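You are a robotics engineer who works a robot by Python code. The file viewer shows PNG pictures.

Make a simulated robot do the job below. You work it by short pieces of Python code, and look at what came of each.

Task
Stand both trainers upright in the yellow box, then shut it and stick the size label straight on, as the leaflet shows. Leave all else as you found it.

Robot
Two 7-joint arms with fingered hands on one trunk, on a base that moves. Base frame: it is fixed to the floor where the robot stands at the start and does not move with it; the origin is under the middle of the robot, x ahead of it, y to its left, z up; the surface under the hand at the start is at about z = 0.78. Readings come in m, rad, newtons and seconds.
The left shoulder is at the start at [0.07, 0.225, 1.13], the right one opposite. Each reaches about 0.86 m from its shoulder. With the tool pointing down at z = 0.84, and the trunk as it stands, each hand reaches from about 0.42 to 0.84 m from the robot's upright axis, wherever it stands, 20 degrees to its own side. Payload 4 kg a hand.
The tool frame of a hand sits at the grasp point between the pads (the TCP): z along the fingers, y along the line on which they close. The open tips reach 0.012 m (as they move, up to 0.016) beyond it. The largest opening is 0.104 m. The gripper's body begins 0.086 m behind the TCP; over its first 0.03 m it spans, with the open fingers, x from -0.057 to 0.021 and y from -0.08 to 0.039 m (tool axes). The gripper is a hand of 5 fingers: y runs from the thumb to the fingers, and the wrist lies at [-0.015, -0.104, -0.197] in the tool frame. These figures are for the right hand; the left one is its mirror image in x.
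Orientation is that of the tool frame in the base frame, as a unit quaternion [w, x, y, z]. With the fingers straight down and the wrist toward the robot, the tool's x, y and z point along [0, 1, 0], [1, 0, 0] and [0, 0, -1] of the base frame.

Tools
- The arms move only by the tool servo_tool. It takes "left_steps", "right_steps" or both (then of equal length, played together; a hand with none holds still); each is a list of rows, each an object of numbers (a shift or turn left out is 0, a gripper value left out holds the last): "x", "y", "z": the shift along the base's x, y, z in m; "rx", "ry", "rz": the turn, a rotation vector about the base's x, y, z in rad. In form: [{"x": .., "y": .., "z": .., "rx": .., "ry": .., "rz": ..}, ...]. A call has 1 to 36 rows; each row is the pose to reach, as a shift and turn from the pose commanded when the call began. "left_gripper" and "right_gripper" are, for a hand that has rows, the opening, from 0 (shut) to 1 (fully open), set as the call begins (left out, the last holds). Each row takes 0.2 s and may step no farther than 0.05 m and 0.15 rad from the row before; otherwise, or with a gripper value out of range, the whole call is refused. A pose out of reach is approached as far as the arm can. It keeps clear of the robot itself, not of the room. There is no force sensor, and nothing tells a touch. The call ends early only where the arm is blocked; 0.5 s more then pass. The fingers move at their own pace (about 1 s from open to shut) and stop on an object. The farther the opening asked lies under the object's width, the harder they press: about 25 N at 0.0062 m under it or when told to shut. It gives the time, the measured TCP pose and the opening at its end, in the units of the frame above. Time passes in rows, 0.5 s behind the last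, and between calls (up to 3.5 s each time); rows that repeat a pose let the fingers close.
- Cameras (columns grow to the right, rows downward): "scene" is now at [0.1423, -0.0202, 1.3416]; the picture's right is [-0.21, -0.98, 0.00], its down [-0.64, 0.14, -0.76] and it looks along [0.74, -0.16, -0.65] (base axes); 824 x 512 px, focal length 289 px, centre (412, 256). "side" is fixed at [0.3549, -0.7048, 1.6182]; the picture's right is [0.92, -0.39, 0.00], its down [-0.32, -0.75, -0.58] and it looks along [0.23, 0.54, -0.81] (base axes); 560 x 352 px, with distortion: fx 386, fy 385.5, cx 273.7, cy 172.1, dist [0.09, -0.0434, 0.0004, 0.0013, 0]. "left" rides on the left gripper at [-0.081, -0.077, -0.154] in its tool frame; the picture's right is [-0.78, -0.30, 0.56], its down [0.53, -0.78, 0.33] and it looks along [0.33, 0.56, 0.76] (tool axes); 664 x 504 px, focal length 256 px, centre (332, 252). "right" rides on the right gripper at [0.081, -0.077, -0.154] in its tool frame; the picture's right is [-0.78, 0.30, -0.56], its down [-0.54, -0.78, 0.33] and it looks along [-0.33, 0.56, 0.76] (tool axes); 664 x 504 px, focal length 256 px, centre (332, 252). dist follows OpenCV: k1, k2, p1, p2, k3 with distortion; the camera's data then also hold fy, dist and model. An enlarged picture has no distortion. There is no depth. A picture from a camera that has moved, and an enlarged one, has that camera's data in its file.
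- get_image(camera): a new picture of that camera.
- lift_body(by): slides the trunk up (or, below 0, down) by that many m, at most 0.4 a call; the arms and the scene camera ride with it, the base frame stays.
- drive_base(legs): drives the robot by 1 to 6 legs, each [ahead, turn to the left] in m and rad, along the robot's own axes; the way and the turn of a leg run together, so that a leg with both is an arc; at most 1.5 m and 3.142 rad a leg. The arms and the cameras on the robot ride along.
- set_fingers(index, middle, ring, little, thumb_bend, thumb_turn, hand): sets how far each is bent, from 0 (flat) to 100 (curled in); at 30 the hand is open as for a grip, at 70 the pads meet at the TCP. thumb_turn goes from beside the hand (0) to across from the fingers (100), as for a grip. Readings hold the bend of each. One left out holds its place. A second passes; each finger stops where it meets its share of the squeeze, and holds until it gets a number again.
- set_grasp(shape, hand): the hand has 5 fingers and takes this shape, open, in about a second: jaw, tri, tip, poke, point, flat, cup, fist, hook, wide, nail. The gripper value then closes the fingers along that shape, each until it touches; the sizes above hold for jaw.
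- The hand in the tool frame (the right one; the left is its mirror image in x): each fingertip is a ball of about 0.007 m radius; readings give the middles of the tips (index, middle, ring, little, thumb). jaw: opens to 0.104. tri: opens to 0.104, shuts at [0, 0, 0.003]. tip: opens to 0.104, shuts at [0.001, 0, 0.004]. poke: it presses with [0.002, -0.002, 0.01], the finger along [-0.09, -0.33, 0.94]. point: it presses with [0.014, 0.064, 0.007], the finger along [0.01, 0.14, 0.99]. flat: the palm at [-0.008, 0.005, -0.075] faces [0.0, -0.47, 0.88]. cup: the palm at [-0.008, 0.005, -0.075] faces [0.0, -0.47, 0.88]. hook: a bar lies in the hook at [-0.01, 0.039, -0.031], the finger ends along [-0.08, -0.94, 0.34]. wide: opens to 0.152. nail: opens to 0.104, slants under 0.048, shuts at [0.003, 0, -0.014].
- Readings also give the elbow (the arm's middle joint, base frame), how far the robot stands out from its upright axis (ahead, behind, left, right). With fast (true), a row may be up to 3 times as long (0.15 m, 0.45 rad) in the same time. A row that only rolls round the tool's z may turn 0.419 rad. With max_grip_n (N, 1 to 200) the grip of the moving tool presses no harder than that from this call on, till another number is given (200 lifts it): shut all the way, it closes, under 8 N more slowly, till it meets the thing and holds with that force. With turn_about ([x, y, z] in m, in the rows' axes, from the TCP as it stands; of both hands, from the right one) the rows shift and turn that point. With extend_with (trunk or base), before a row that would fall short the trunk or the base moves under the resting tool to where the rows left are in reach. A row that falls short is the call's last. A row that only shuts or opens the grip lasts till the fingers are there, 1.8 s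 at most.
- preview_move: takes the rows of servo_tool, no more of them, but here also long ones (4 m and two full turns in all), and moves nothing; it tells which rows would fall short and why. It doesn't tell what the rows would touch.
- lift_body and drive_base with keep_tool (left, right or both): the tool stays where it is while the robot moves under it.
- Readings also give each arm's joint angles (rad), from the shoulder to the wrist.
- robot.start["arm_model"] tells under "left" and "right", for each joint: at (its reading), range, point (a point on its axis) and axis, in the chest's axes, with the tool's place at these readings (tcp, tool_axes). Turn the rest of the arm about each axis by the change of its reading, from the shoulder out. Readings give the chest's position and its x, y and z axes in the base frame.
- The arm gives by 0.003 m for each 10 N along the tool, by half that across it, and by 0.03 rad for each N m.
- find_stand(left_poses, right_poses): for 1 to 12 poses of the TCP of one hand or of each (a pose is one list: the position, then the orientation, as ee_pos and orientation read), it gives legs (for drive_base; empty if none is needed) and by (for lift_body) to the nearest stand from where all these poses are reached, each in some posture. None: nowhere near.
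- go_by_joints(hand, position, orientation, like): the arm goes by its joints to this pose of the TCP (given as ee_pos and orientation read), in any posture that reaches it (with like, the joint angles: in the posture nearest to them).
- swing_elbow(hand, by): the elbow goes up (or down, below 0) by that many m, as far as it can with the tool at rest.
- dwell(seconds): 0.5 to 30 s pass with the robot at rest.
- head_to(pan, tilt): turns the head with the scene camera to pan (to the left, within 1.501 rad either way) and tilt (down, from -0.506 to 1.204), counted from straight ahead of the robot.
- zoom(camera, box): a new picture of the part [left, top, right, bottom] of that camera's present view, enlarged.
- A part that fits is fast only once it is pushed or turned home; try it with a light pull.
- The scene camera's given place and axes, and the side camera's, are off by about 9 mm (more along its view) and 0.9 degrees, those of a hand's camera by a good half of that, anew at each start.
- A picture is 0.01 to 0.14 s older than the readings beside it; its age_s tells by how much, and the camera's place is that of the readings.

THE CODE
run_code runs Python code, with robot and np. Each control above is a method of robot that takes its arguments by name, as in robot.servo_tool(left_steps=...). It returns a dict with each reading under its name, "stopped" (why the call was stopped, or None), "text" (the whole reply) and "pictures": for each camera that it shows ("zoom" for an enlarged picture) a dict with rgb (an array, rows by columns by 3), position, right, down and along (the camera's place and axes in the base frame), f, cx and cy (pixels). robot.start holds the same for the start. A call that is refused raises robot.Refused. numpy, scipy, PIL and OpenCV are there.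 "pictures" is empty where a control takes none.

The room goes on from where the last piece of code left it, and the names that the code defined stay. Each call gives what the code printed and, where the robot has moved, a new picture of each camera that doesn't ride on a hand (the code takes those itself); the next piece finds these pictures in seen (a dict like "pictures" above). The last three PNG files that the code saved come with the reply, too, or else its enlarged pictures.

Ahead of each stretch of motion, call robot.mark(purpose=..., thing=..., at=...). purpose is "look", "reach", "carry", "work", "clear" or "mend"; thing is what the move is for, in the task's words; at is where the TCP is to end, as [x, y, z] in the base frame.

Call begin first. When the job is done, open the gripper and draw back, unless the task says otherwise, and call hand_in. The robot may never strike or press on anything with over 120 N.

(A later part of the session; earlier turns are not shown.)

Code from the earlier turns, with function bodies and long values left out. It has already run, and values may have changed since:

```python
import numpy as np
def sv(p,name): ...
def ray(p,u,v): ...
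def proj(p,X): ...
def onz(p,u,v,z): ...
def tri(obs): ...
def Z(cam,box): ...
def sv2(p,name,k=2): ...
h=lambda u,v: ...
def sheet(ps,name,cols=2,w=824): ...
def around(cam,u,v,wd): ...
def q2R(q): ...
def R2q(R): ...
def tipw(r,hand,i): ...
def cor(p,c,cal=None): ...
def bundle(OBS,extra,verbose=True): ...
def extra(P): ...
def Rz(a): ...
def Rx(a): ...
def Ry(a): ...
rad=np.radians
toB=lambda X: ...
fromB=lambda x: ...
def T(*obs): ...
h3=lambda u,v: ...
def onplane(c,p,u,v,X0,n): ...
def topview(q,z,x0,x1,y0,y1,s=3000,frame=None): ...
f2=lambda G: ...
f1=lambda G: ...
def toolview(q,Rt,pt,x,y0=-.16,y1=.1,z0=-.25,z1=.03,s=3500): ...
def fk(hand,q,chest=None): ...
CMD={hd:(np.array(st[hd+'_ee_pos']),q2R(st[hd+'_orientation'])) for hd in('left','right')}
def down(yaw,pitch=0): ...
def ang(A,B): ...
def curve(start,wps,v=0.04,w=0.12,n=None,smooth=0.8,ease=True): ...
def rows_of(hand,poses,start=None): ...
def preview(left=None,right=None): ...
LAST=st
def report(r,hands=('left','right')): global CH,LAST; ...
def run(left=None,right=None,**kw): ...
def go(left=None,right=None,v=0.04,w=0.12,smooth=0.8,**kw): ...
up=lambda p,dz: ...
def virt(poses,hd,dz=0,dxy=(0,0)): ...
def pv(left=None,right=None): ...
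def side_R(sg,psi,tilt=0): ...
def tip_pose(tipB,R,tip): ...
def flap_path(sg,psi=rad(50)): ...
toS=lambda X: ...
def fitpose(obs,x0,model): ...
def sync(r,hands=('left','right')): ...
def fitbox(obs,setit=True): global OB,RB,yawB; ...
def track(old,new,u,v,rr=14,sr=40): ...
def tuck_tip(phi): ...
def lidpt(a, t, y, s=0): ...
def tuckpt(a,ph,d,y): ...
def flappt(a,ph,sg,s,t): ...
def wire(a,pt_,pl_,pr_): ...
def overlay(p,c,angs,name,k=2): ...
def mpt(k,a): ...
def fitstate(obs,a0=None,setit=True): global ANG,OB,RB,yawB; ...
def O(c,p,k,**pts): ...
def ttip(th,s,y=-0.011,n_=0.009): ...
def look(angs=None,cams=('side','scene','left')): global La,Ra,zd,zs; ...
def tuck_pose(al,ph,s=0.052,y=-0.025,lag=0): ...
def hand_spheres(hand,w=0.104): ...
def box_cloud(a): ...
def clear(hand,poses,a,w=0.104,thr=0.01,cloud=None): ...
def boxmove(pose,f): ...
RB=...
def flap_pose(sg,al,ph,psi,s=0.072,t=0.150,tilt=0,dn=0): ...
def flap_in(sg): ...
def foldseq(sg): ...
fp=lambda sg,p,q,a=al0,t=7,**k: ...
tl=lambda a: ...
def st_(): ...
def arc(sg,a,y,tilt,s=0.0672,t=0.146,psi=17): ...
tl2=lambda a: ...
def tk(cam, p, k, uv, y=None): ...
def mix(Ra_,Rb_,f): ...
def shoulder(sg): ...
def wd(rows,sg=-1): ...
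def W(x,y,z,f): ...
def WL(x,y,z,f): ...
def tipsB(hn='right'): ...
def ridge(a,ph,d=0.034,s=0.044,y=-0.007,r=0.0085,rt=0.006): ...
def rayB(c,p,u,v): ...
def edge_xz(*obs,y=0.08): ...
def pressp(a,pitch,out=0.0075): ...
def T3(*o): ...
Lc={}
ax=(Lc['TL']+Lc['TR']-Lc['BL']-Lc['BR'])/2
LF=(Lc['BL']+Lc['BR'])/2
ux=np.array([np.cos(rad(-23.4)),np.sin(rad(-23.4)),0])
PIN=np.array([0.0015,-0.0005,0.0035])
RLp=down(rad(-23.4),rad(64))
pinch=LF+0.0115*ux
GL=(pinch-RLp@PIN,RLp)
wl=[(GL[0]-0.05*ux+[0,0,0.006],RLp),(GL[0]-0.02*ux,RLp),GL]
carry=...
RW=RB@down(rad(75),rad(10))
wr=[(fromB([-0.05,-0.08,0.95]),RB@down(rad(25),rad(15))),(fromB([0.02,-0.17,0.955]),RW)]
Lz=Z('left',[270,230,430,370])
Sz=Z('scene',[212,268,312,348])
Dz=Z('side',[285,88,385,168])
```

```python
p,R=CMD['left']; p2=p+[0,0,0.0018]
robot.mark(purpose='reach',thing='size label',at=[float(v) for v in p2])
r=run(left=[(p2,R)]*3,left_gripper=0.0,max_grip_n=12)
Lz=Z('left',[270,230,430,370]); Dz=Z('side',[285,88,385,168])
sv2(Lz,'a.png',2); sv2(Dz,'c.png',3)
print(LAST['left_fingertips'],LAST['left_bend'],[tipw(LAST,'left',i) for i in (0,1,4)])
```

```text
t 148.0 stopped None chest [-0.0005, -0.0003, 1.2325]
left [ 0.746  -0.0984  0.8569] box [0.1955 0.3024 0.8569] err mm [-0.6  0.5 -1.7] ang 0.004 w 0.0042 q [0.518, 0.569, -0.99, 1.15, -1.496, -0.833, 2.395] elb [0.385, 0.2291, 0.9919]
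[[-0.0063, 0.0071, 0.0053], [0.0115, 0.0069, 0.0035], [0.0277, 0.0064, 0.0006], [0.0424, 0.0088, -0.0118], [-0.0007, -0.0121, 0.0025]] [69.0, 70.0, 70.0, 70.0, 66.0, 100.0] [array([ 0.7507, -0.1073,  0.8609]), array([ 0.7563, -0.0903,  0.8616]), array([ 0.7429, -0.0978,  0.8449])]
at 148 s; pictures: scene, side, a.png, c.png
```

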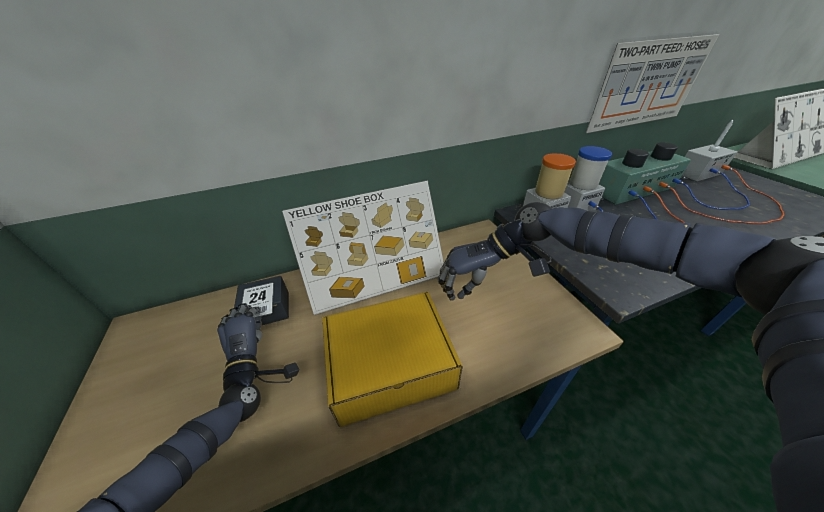

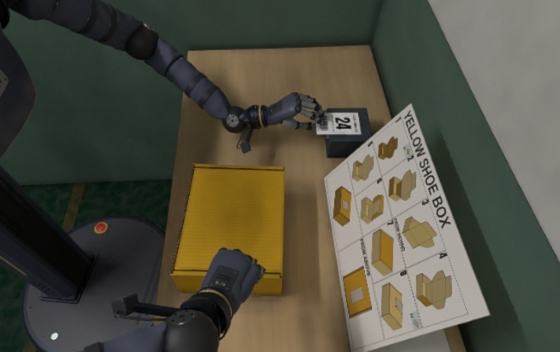

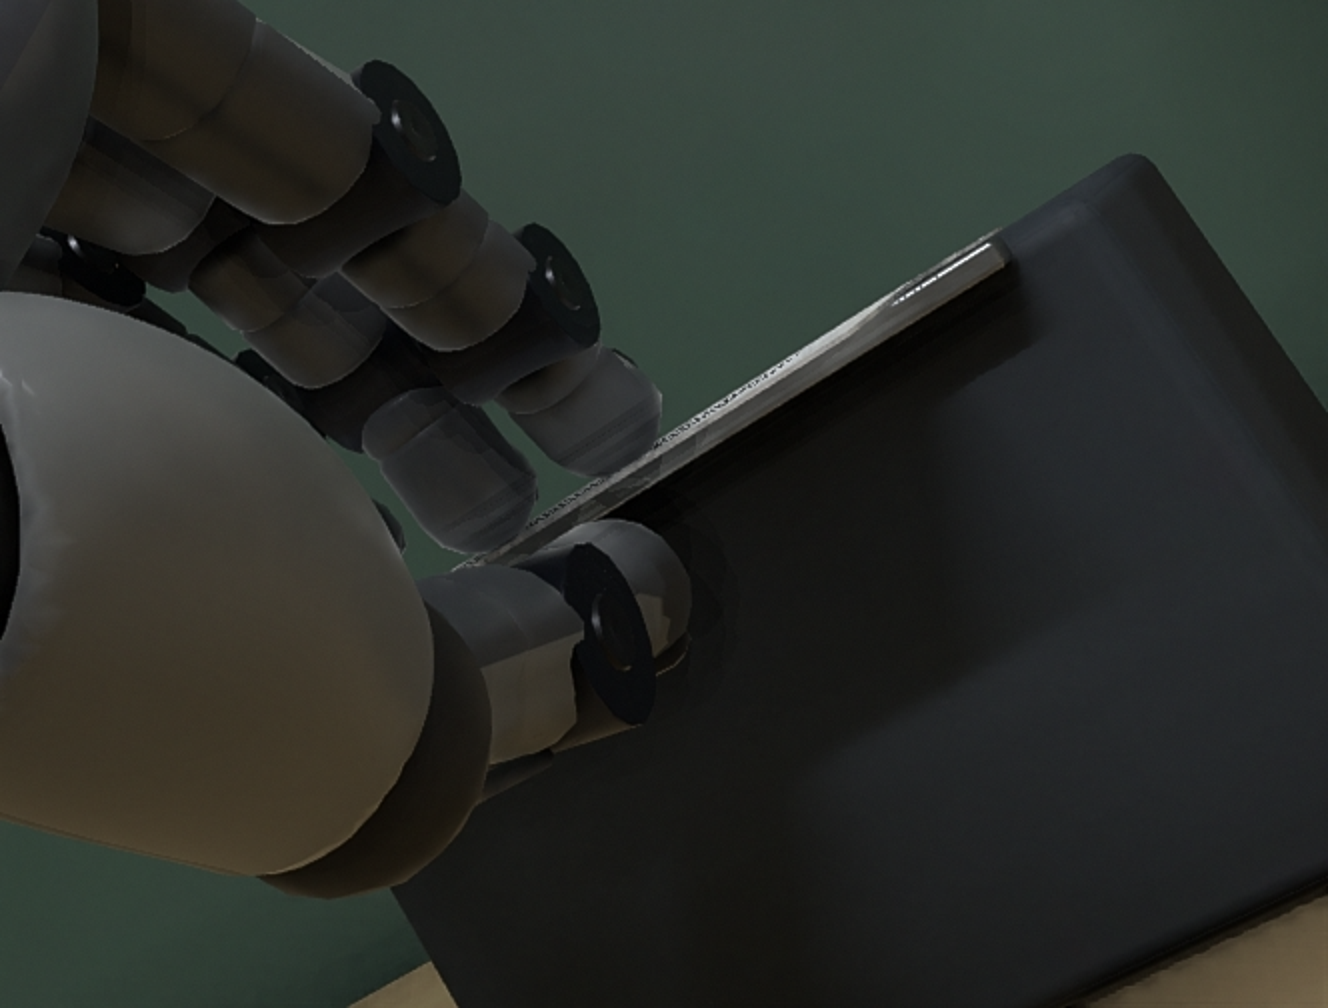

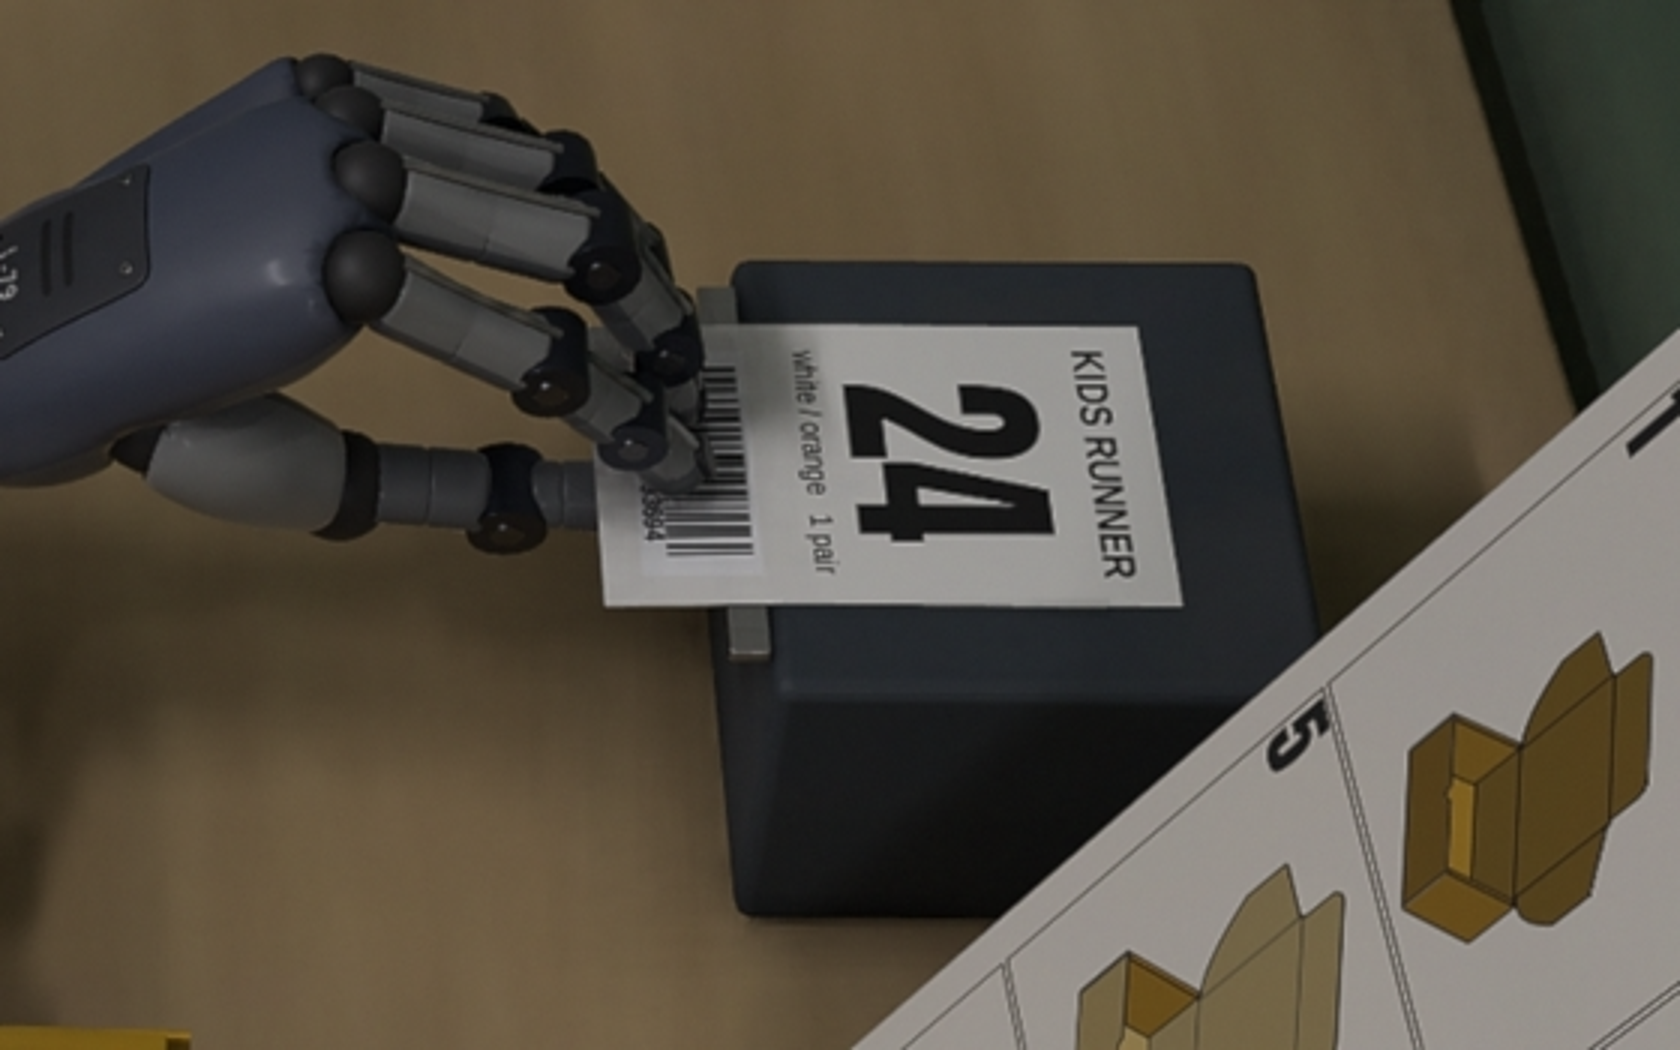

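```python
p,R=CMD['left']
rows=[(p,R)]+[(p-ux*d+[0,0,dz],R) for d,dz in ((0.002,0.0),(0.006,0.0005),(0.012,0.001),(0.02,0.002))]
robot.mark(purpose='carry',thing='size label',at=[float(v) for v in fromB([-0.045,-0.02,0.915])])
r=run(left=rows,left_gripper=0.0)
Lz=Z('left',[270,230,430,370]); Dz=Z('side',[285,88,385,168])
sv2(Lz,'a.png',2); sv2(Dz,'c.png',3)
print(LAST['left_fingertips'],LAST['left_bend'],[tipw(LAST,'left',i) for i in (0,1,4)])
```

```text
t 150.2 stopped None chest [-0.0002, -0.0005, 1.2325]
left [ 0.7272 -0.091   0.8596] box [0.1754 0.301  0.8596] err mm [-1.  0. -1.] ang 0.004 w 0.0 q [0.463, 0.609, -0.972, 1.253, -1.468, -0.855, 2.337] elb [0.3767, 0.2483, 0.9867]
[[-0.0055, 0.0008, 0.0036], [0.011, 0.0029, 0.0037], [0.027, -0.0024, -0.0009], [0.0421, 0.0026, -0.0128], [0.0005, -0.0091, 0.003]] [70.0, 71.0, 72.0, 72.0, 70.0, 100.0] [array([ 0.7283, -0.0975,  0.8587]), array([ 0.7358, -0.0828,  0.8606]), array([ 0.7262, -0.09  ,  0.8501])]
at 150 s; pictures: scene, side, a.png, c.png
```

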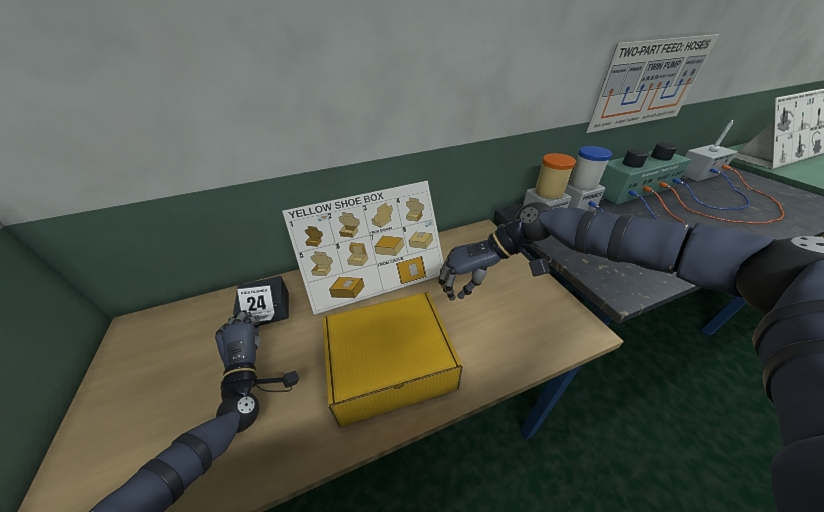

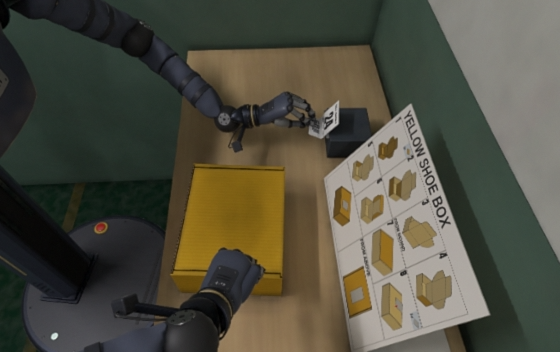

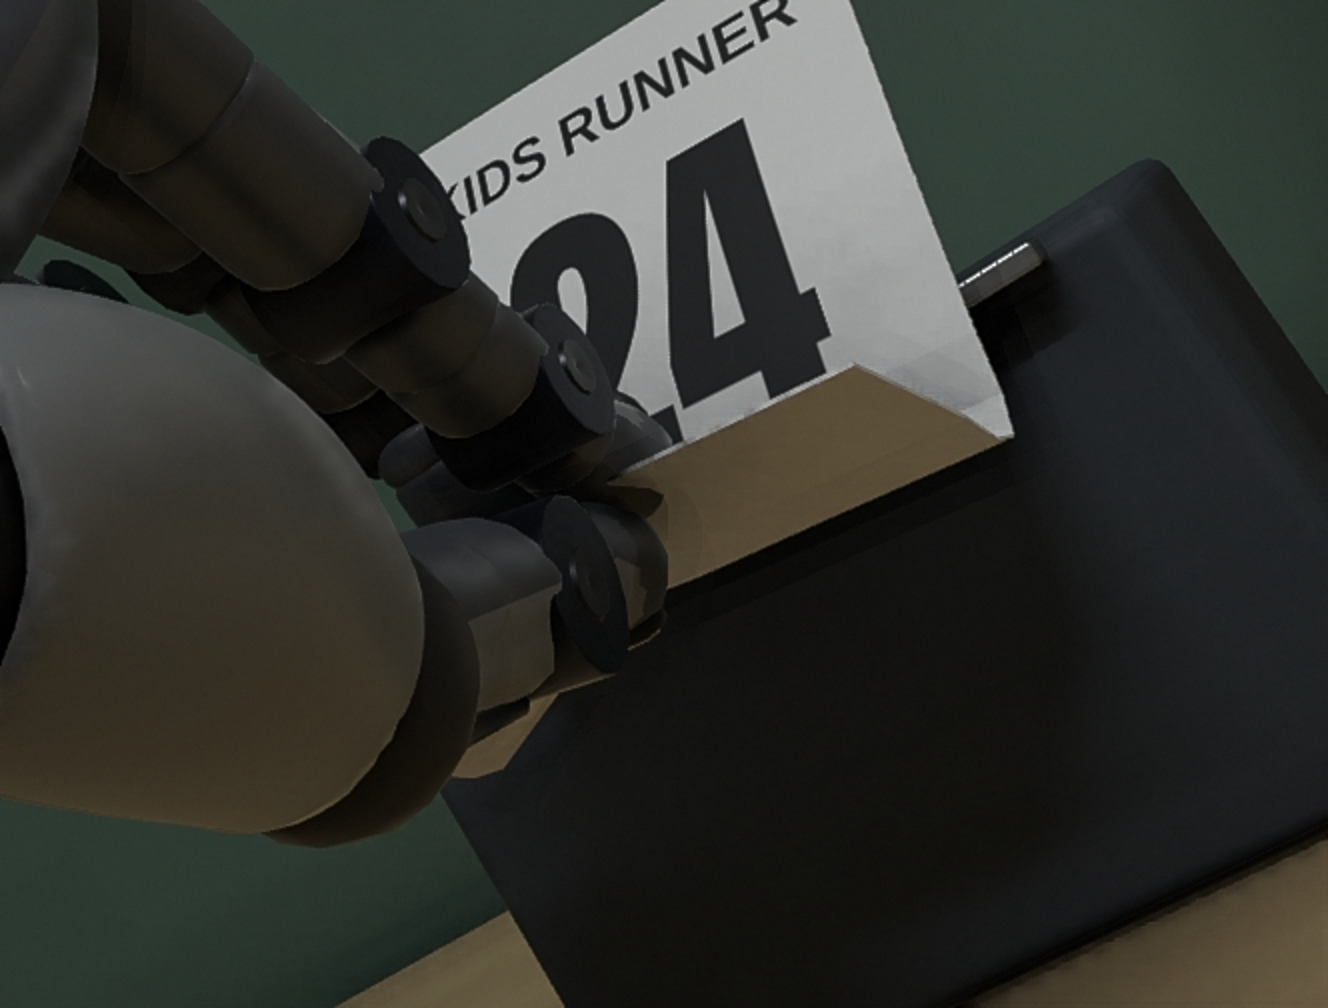

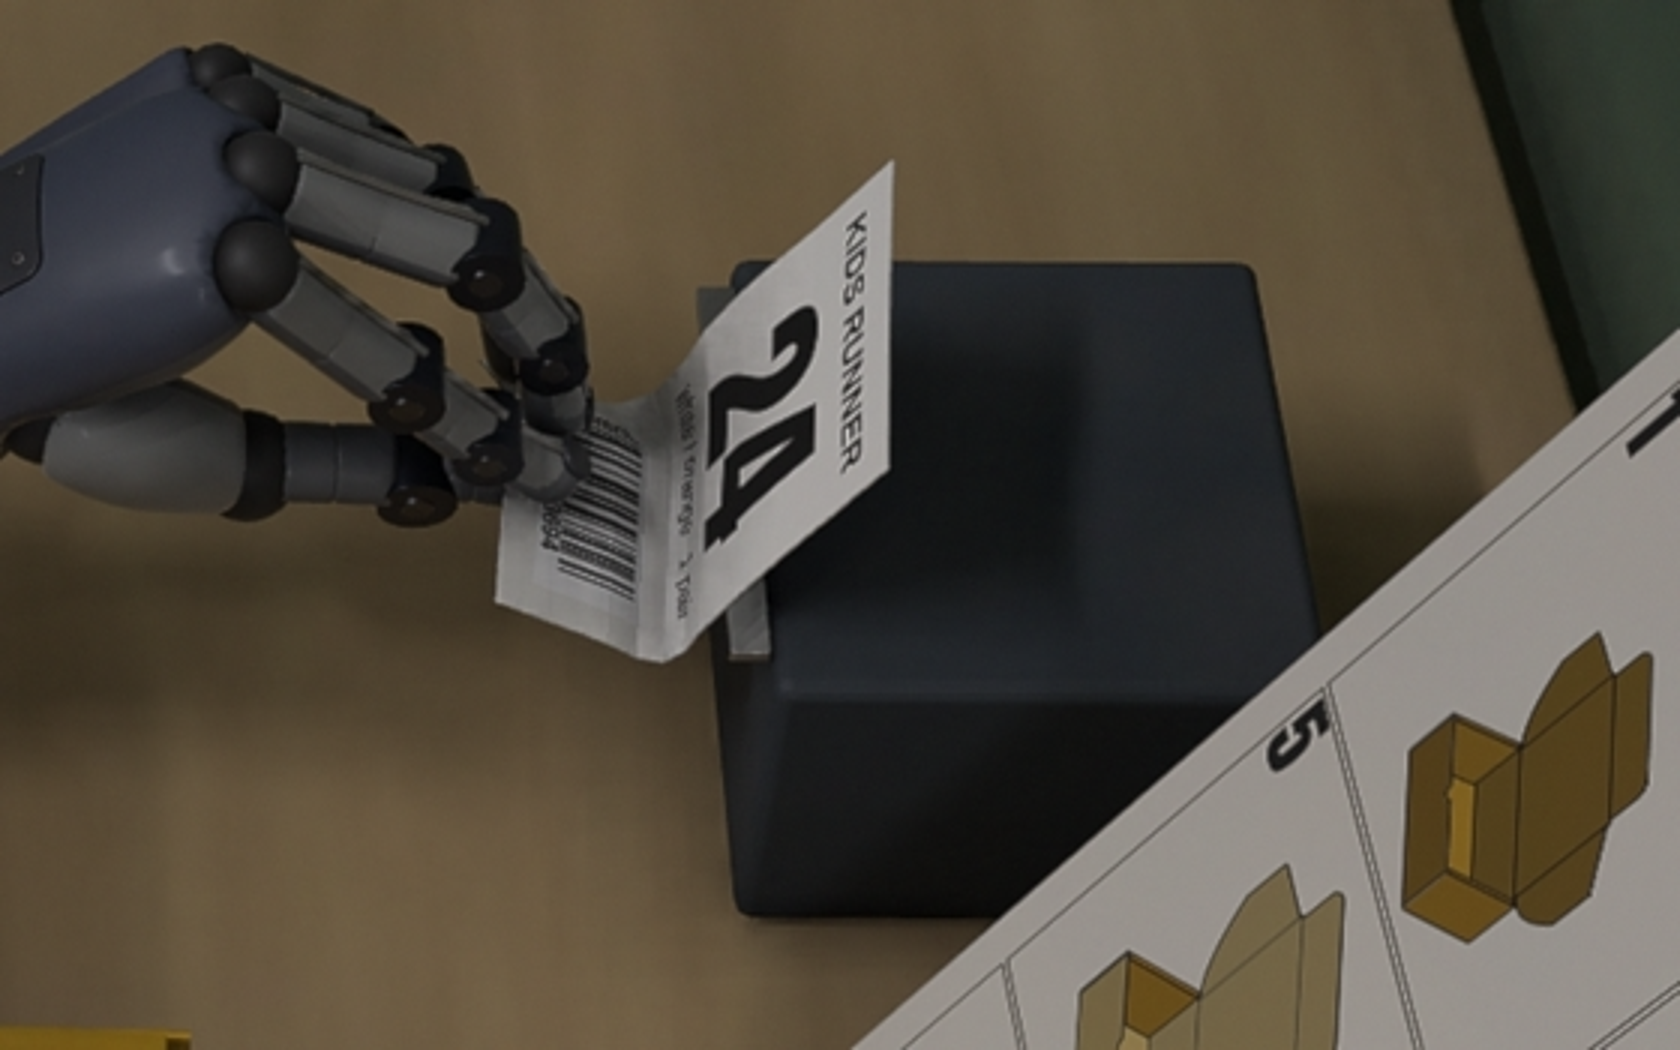

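```python
p,R=CMD['left']
wl=[(p+[0,0,0.02],R),(p-ux*0.012+[0,0,0.06],R),(p-ux*0.05+[0,0,0.11],R)]
r=go(left=wl,v=0.018)
Lz=Z('left',[250,170,500,390]); Dz=Z('side',[255,58,385,168]); Rr_=robot.get_image(camera='right')['pictures']['right']
sv2(Lz,'a.png',2); sv2(Dz,'c.png',3); sv2(Rr_,'b.png',2)
print(LAST['left_fingertips'],LAST['left_bend'])
```

```text
t 152.3 stopped None chest [0.0008, -0.0013, 1.2322]
left [ 0.6826 -0.0696  0.9694] box [0.1259 0.3014 0.9694] err mm [ 0.2  1.5 -1.2] ang 0.007 w 0.0 q [0.389, 0.846, -0.88, 1.796, -1.101, -0.901, 1.918] elb [0.3756, 0.3175, 1.0246]
[[-0.0057, 0.0017, 0.0041], [0.011, 0.0029, 0.0037], [0.027, -0.0024, -0.0009], [0.0421, 0.0026, -0.0128], [0.0004, -0.008, 0.0026]] [70.0, 71.0, 72.0, 72.0, 69.0, 100.0]
at 152 s; pictures: scene, side, a.png, c.png, b.png
```

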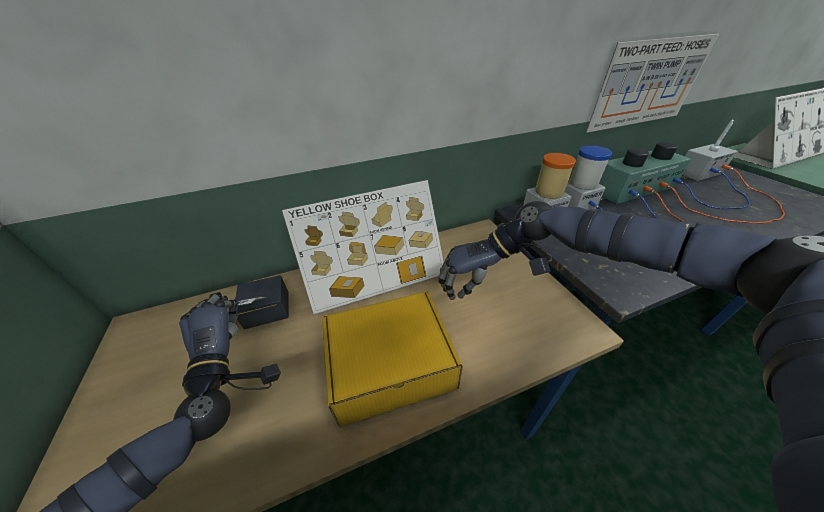

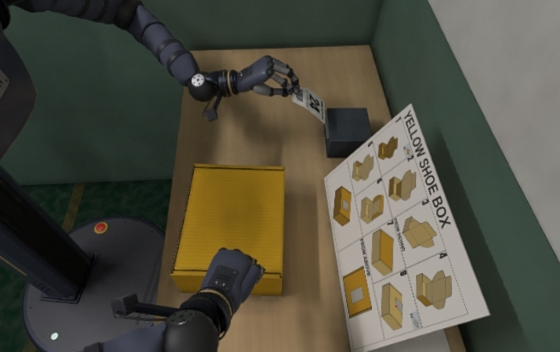

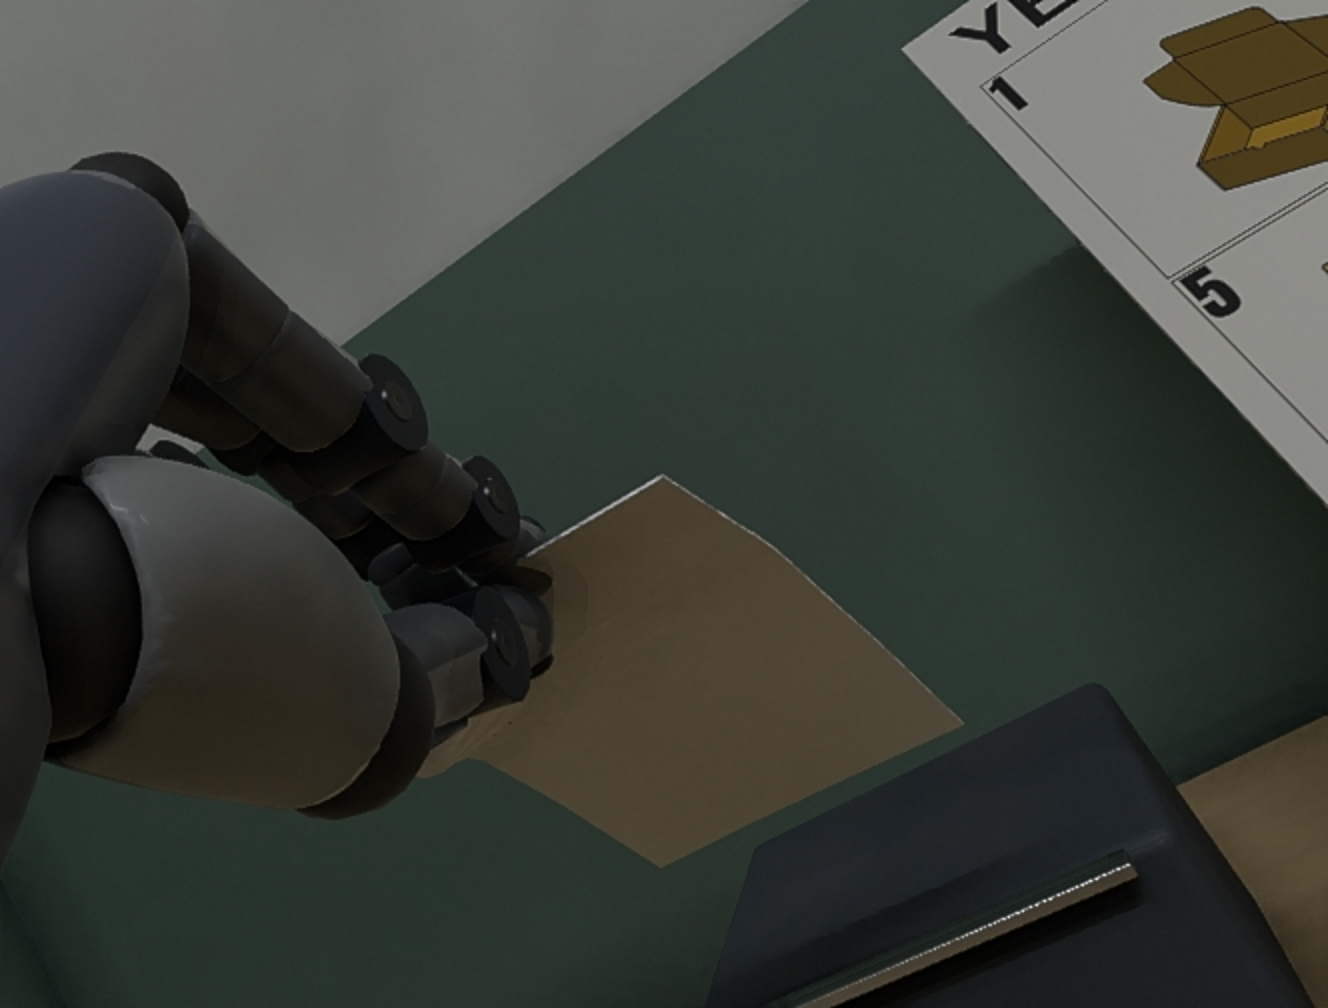

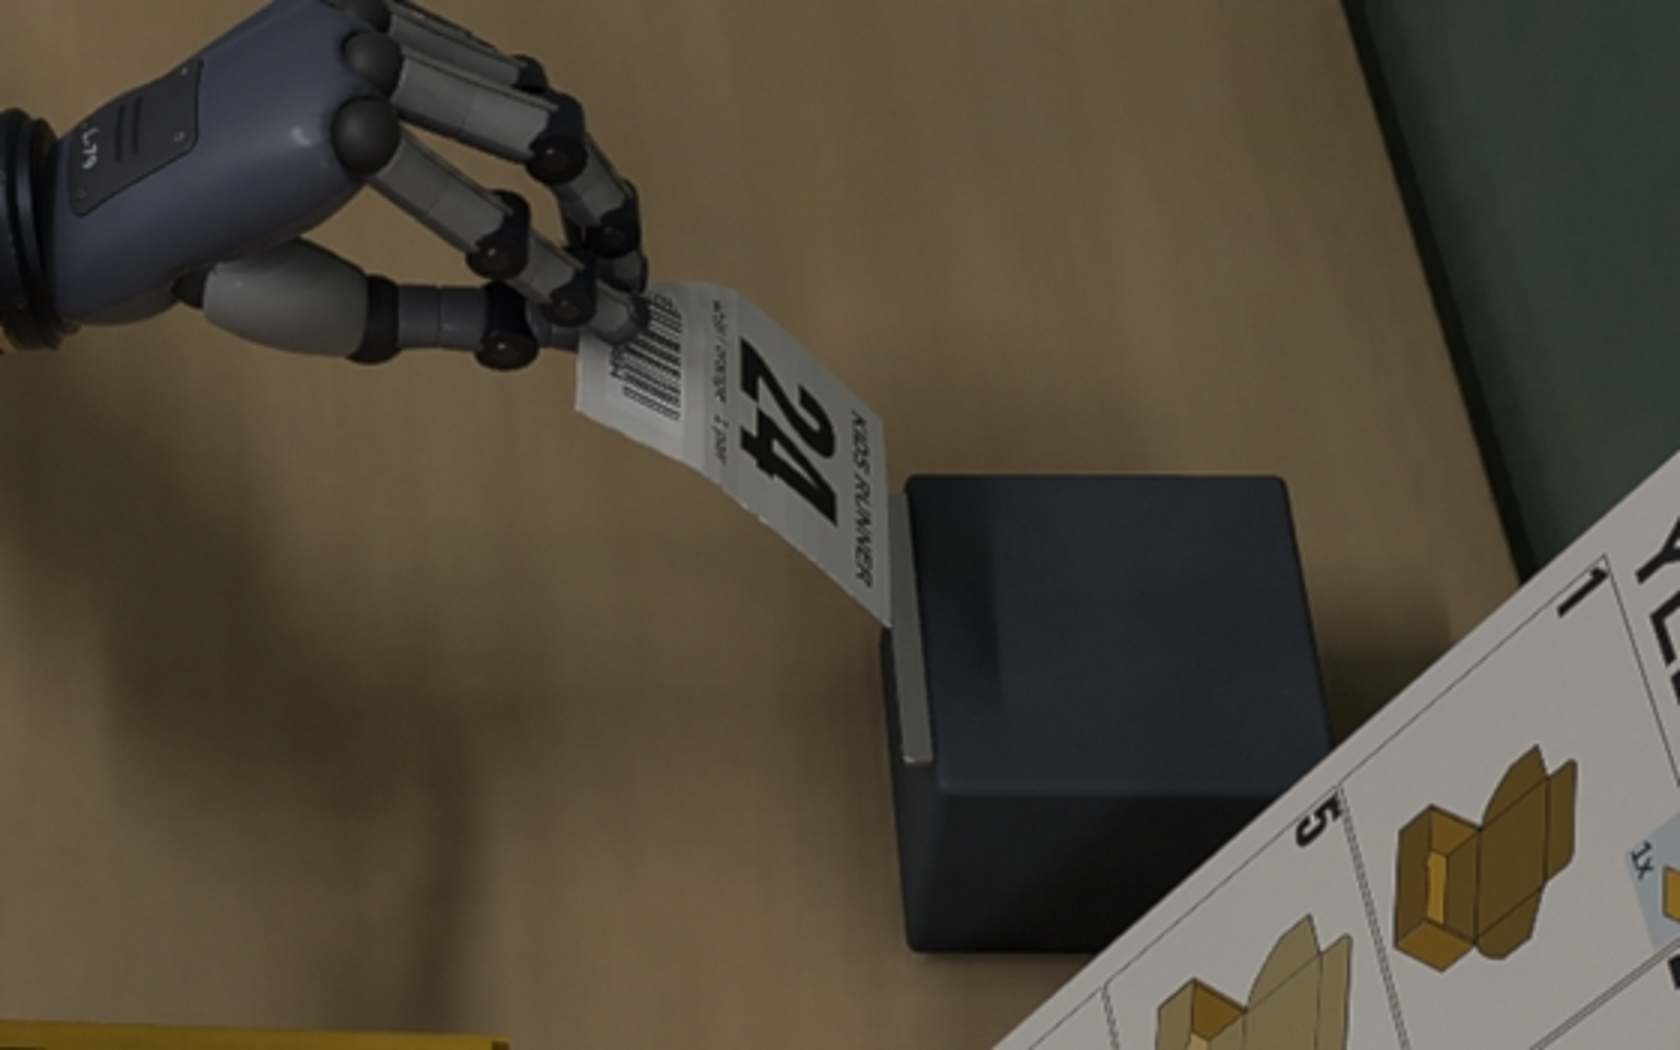

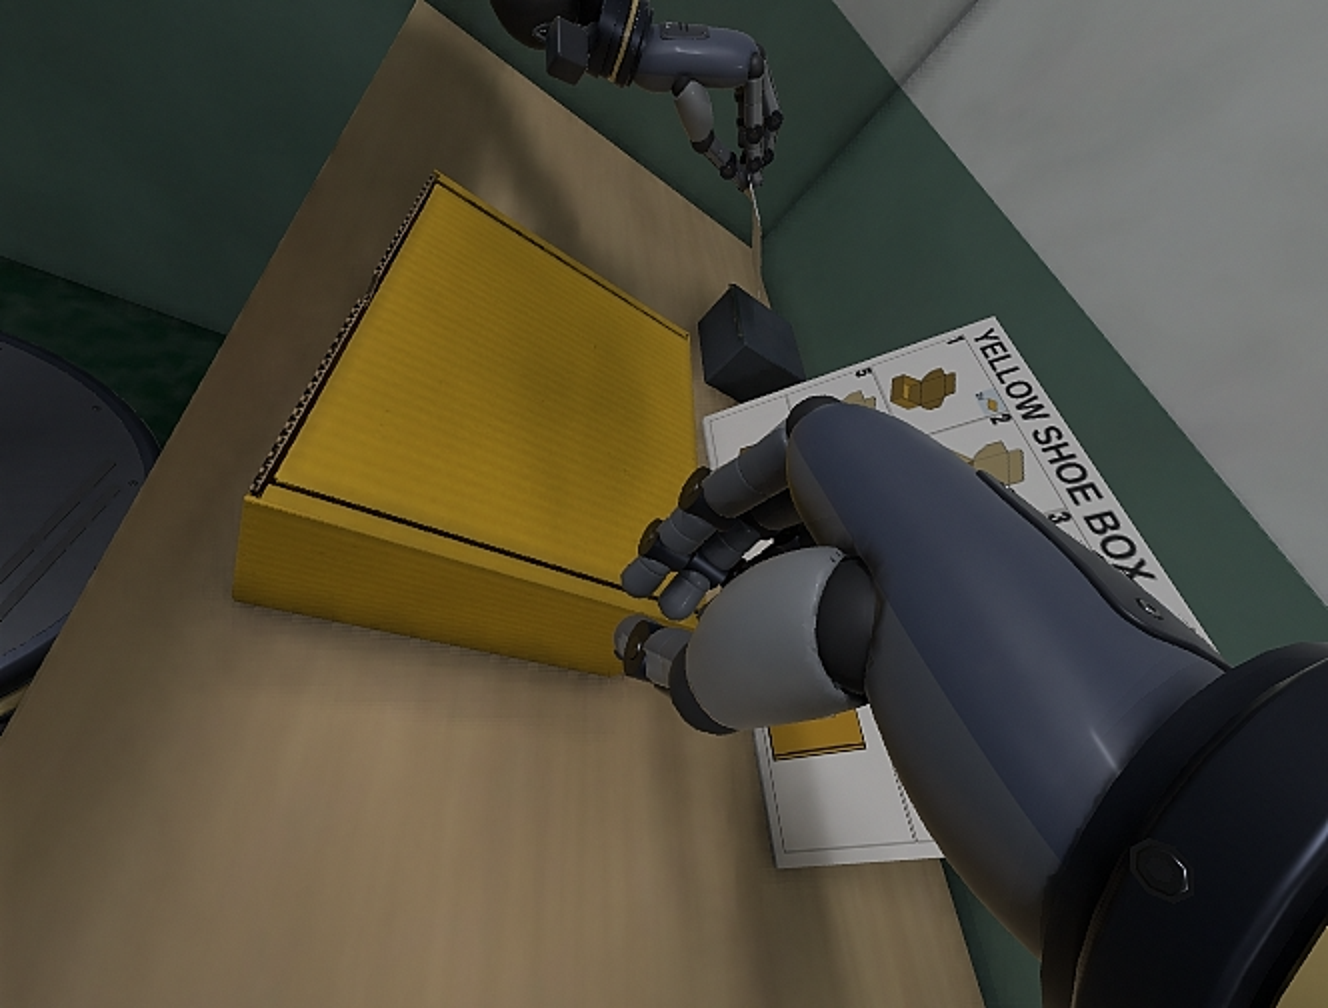

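```python
Hc={}
for nm,l,d_ in (('BR',(663,475),(576,409)),('kR',(768,542),(700,470)),('TR',(964,722),(890,628)),('TL',(661,866),(883,417)),('kL',(470,758),(725,287))):
    X,res=T3(('left',Lz,2,l),('side',Dz,3,d_)); Hc[nm]=X; print(nm,toB(X),res)
def unit(v): return v/np.linalg.norm(v)
def desc(v):
    b=RB.T@v; return 'len %.4f yaw %.1f elev %.1f'%(np.linalg.norm(b),np.degrees(np.arctan2(b[1],b[0])),np.degrees(np.arcsin(b[2]/np.linalg.norm(b))))
print('far edge',desc(Hc['TL']-Hc['TR'])); print('right side',desc(Hc['TR']-Hc['kR'])); print('tab right',desc(Hc['kR']-Hc['BR'])); print('left side',desc(Hc['TL']-Hc['kL'])); print('kink',desc(Hc['kL']-Hc['kR']))
for i in range(5): print(toB(tipw(LAST,'left',i)))
Sz=Z('scene',[190,265,300,335]); sv2(Sz,'a.png',2)
Rz_=Z('right',[320,50,440,170]); sv2(Rz_,'b.png',2)
```

```text
BR [0.1196 0.2658 0.9704] [0.1 0.1]
kR [0.1514 0.2655 0.9515] [0.1 0.1]
TR [0.205  0.2649 0.8963] [0.2 0.2]
TL [0.2058 0.3412 0.8969] [1. 1.]
kL [0.1589 0.3413 0.9435] [0.1 0.1]
far edge len 0.0763 yaw 89.4 elev 0.5
right side len 0.0769 yaw -0.7 elev -45.9
tab right len 0.0371 yaw -0.5 elev -30.8
left side len 0.0661 yaw -0.1 elev -44.9
kink len 0.0766 yaw 84.4 elev -6.0
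[0.1305 0.2958 0.9691]
[0.1302 0.3125 0.9704]
[0.1233 0.3283 0.9677]
[0.1144 0.3431 0.9774]
[0.1247 0.3017 0.9611]
at 152 s; pictures: a.png, b.png
```

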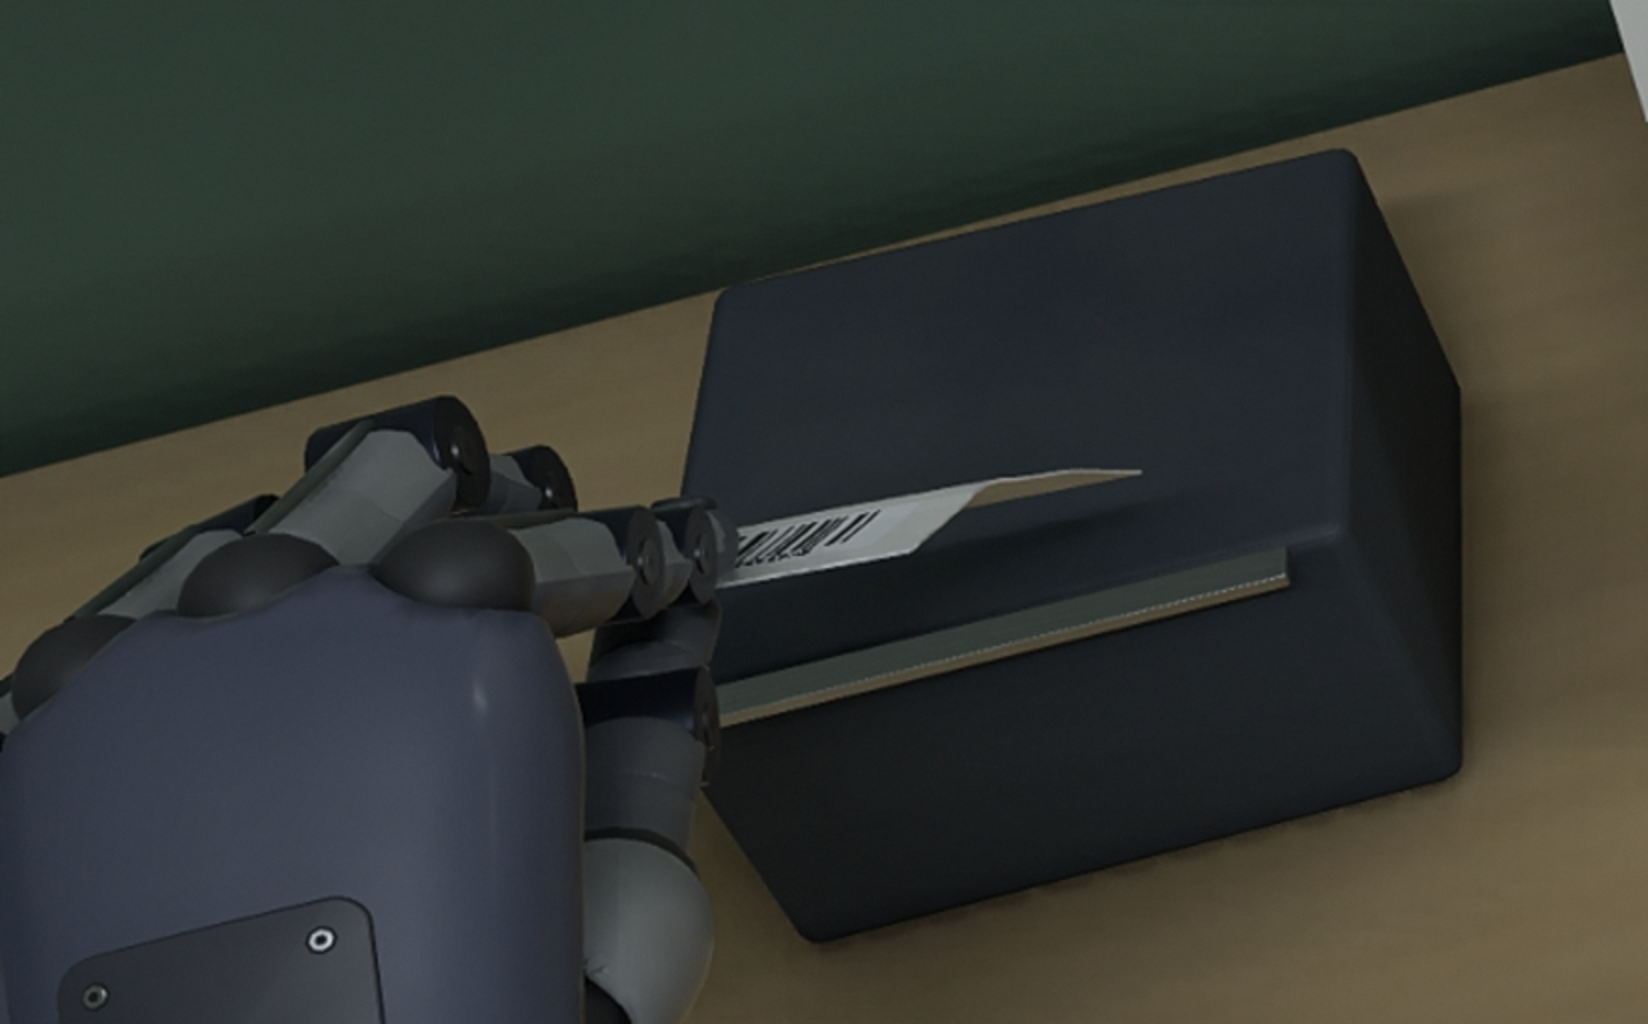

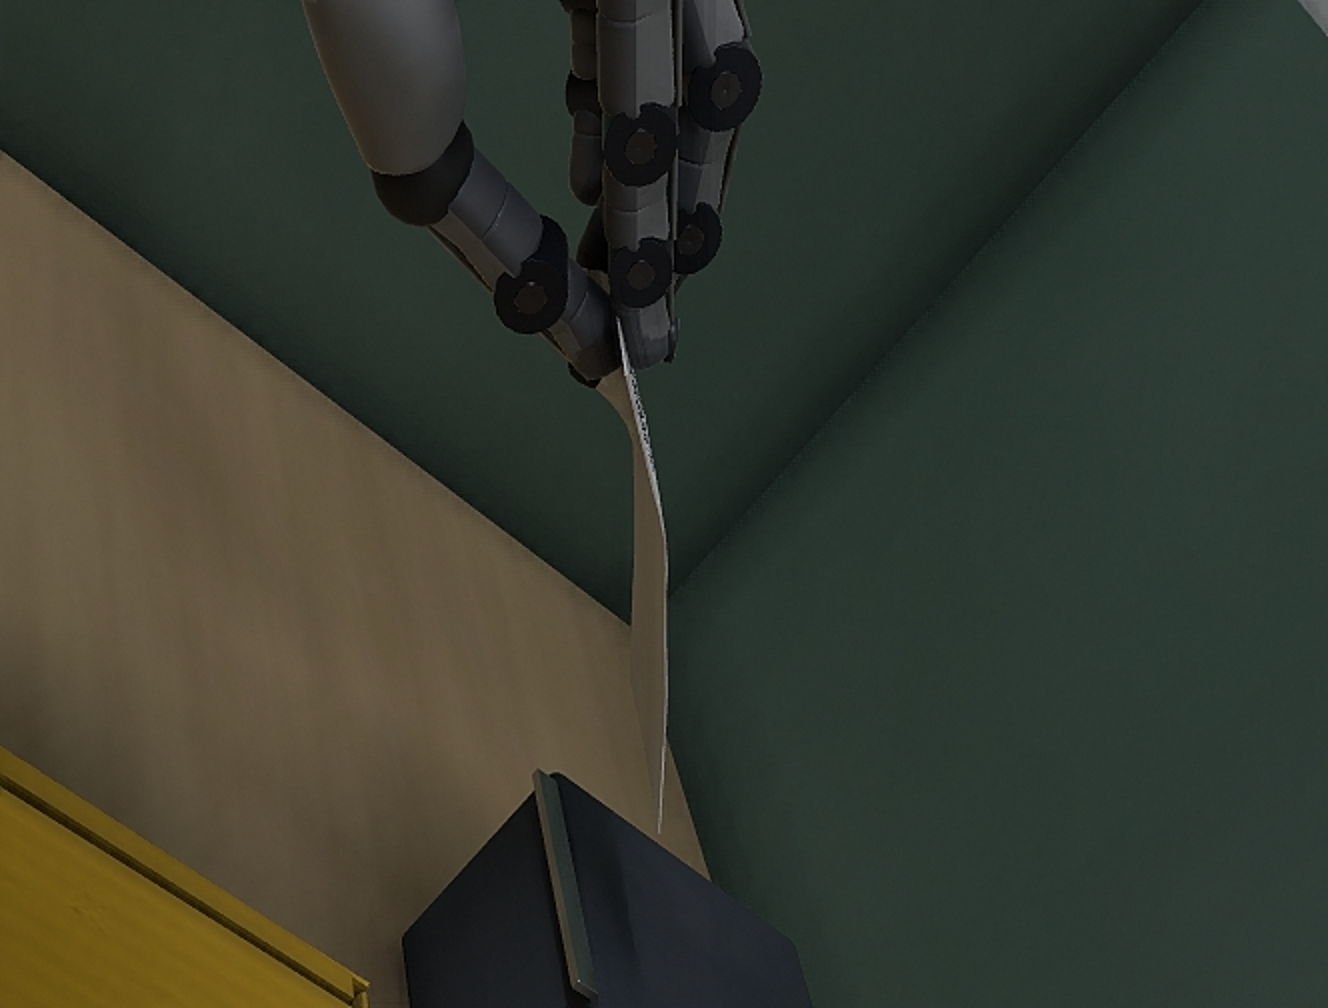

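```python
Fz=Z('scene',[385,245,445,295]); sv2(Fz,'a.png',2)
zA=Z('scene',[300,280,500,436]); sv2(zA,'b.png',2)
Rb_=Z('right',[100,60,380,320]); sv2(Rb_,'c.png',2)
```

```text
at 152 s; pictures: a.png, b.png, c.png
```

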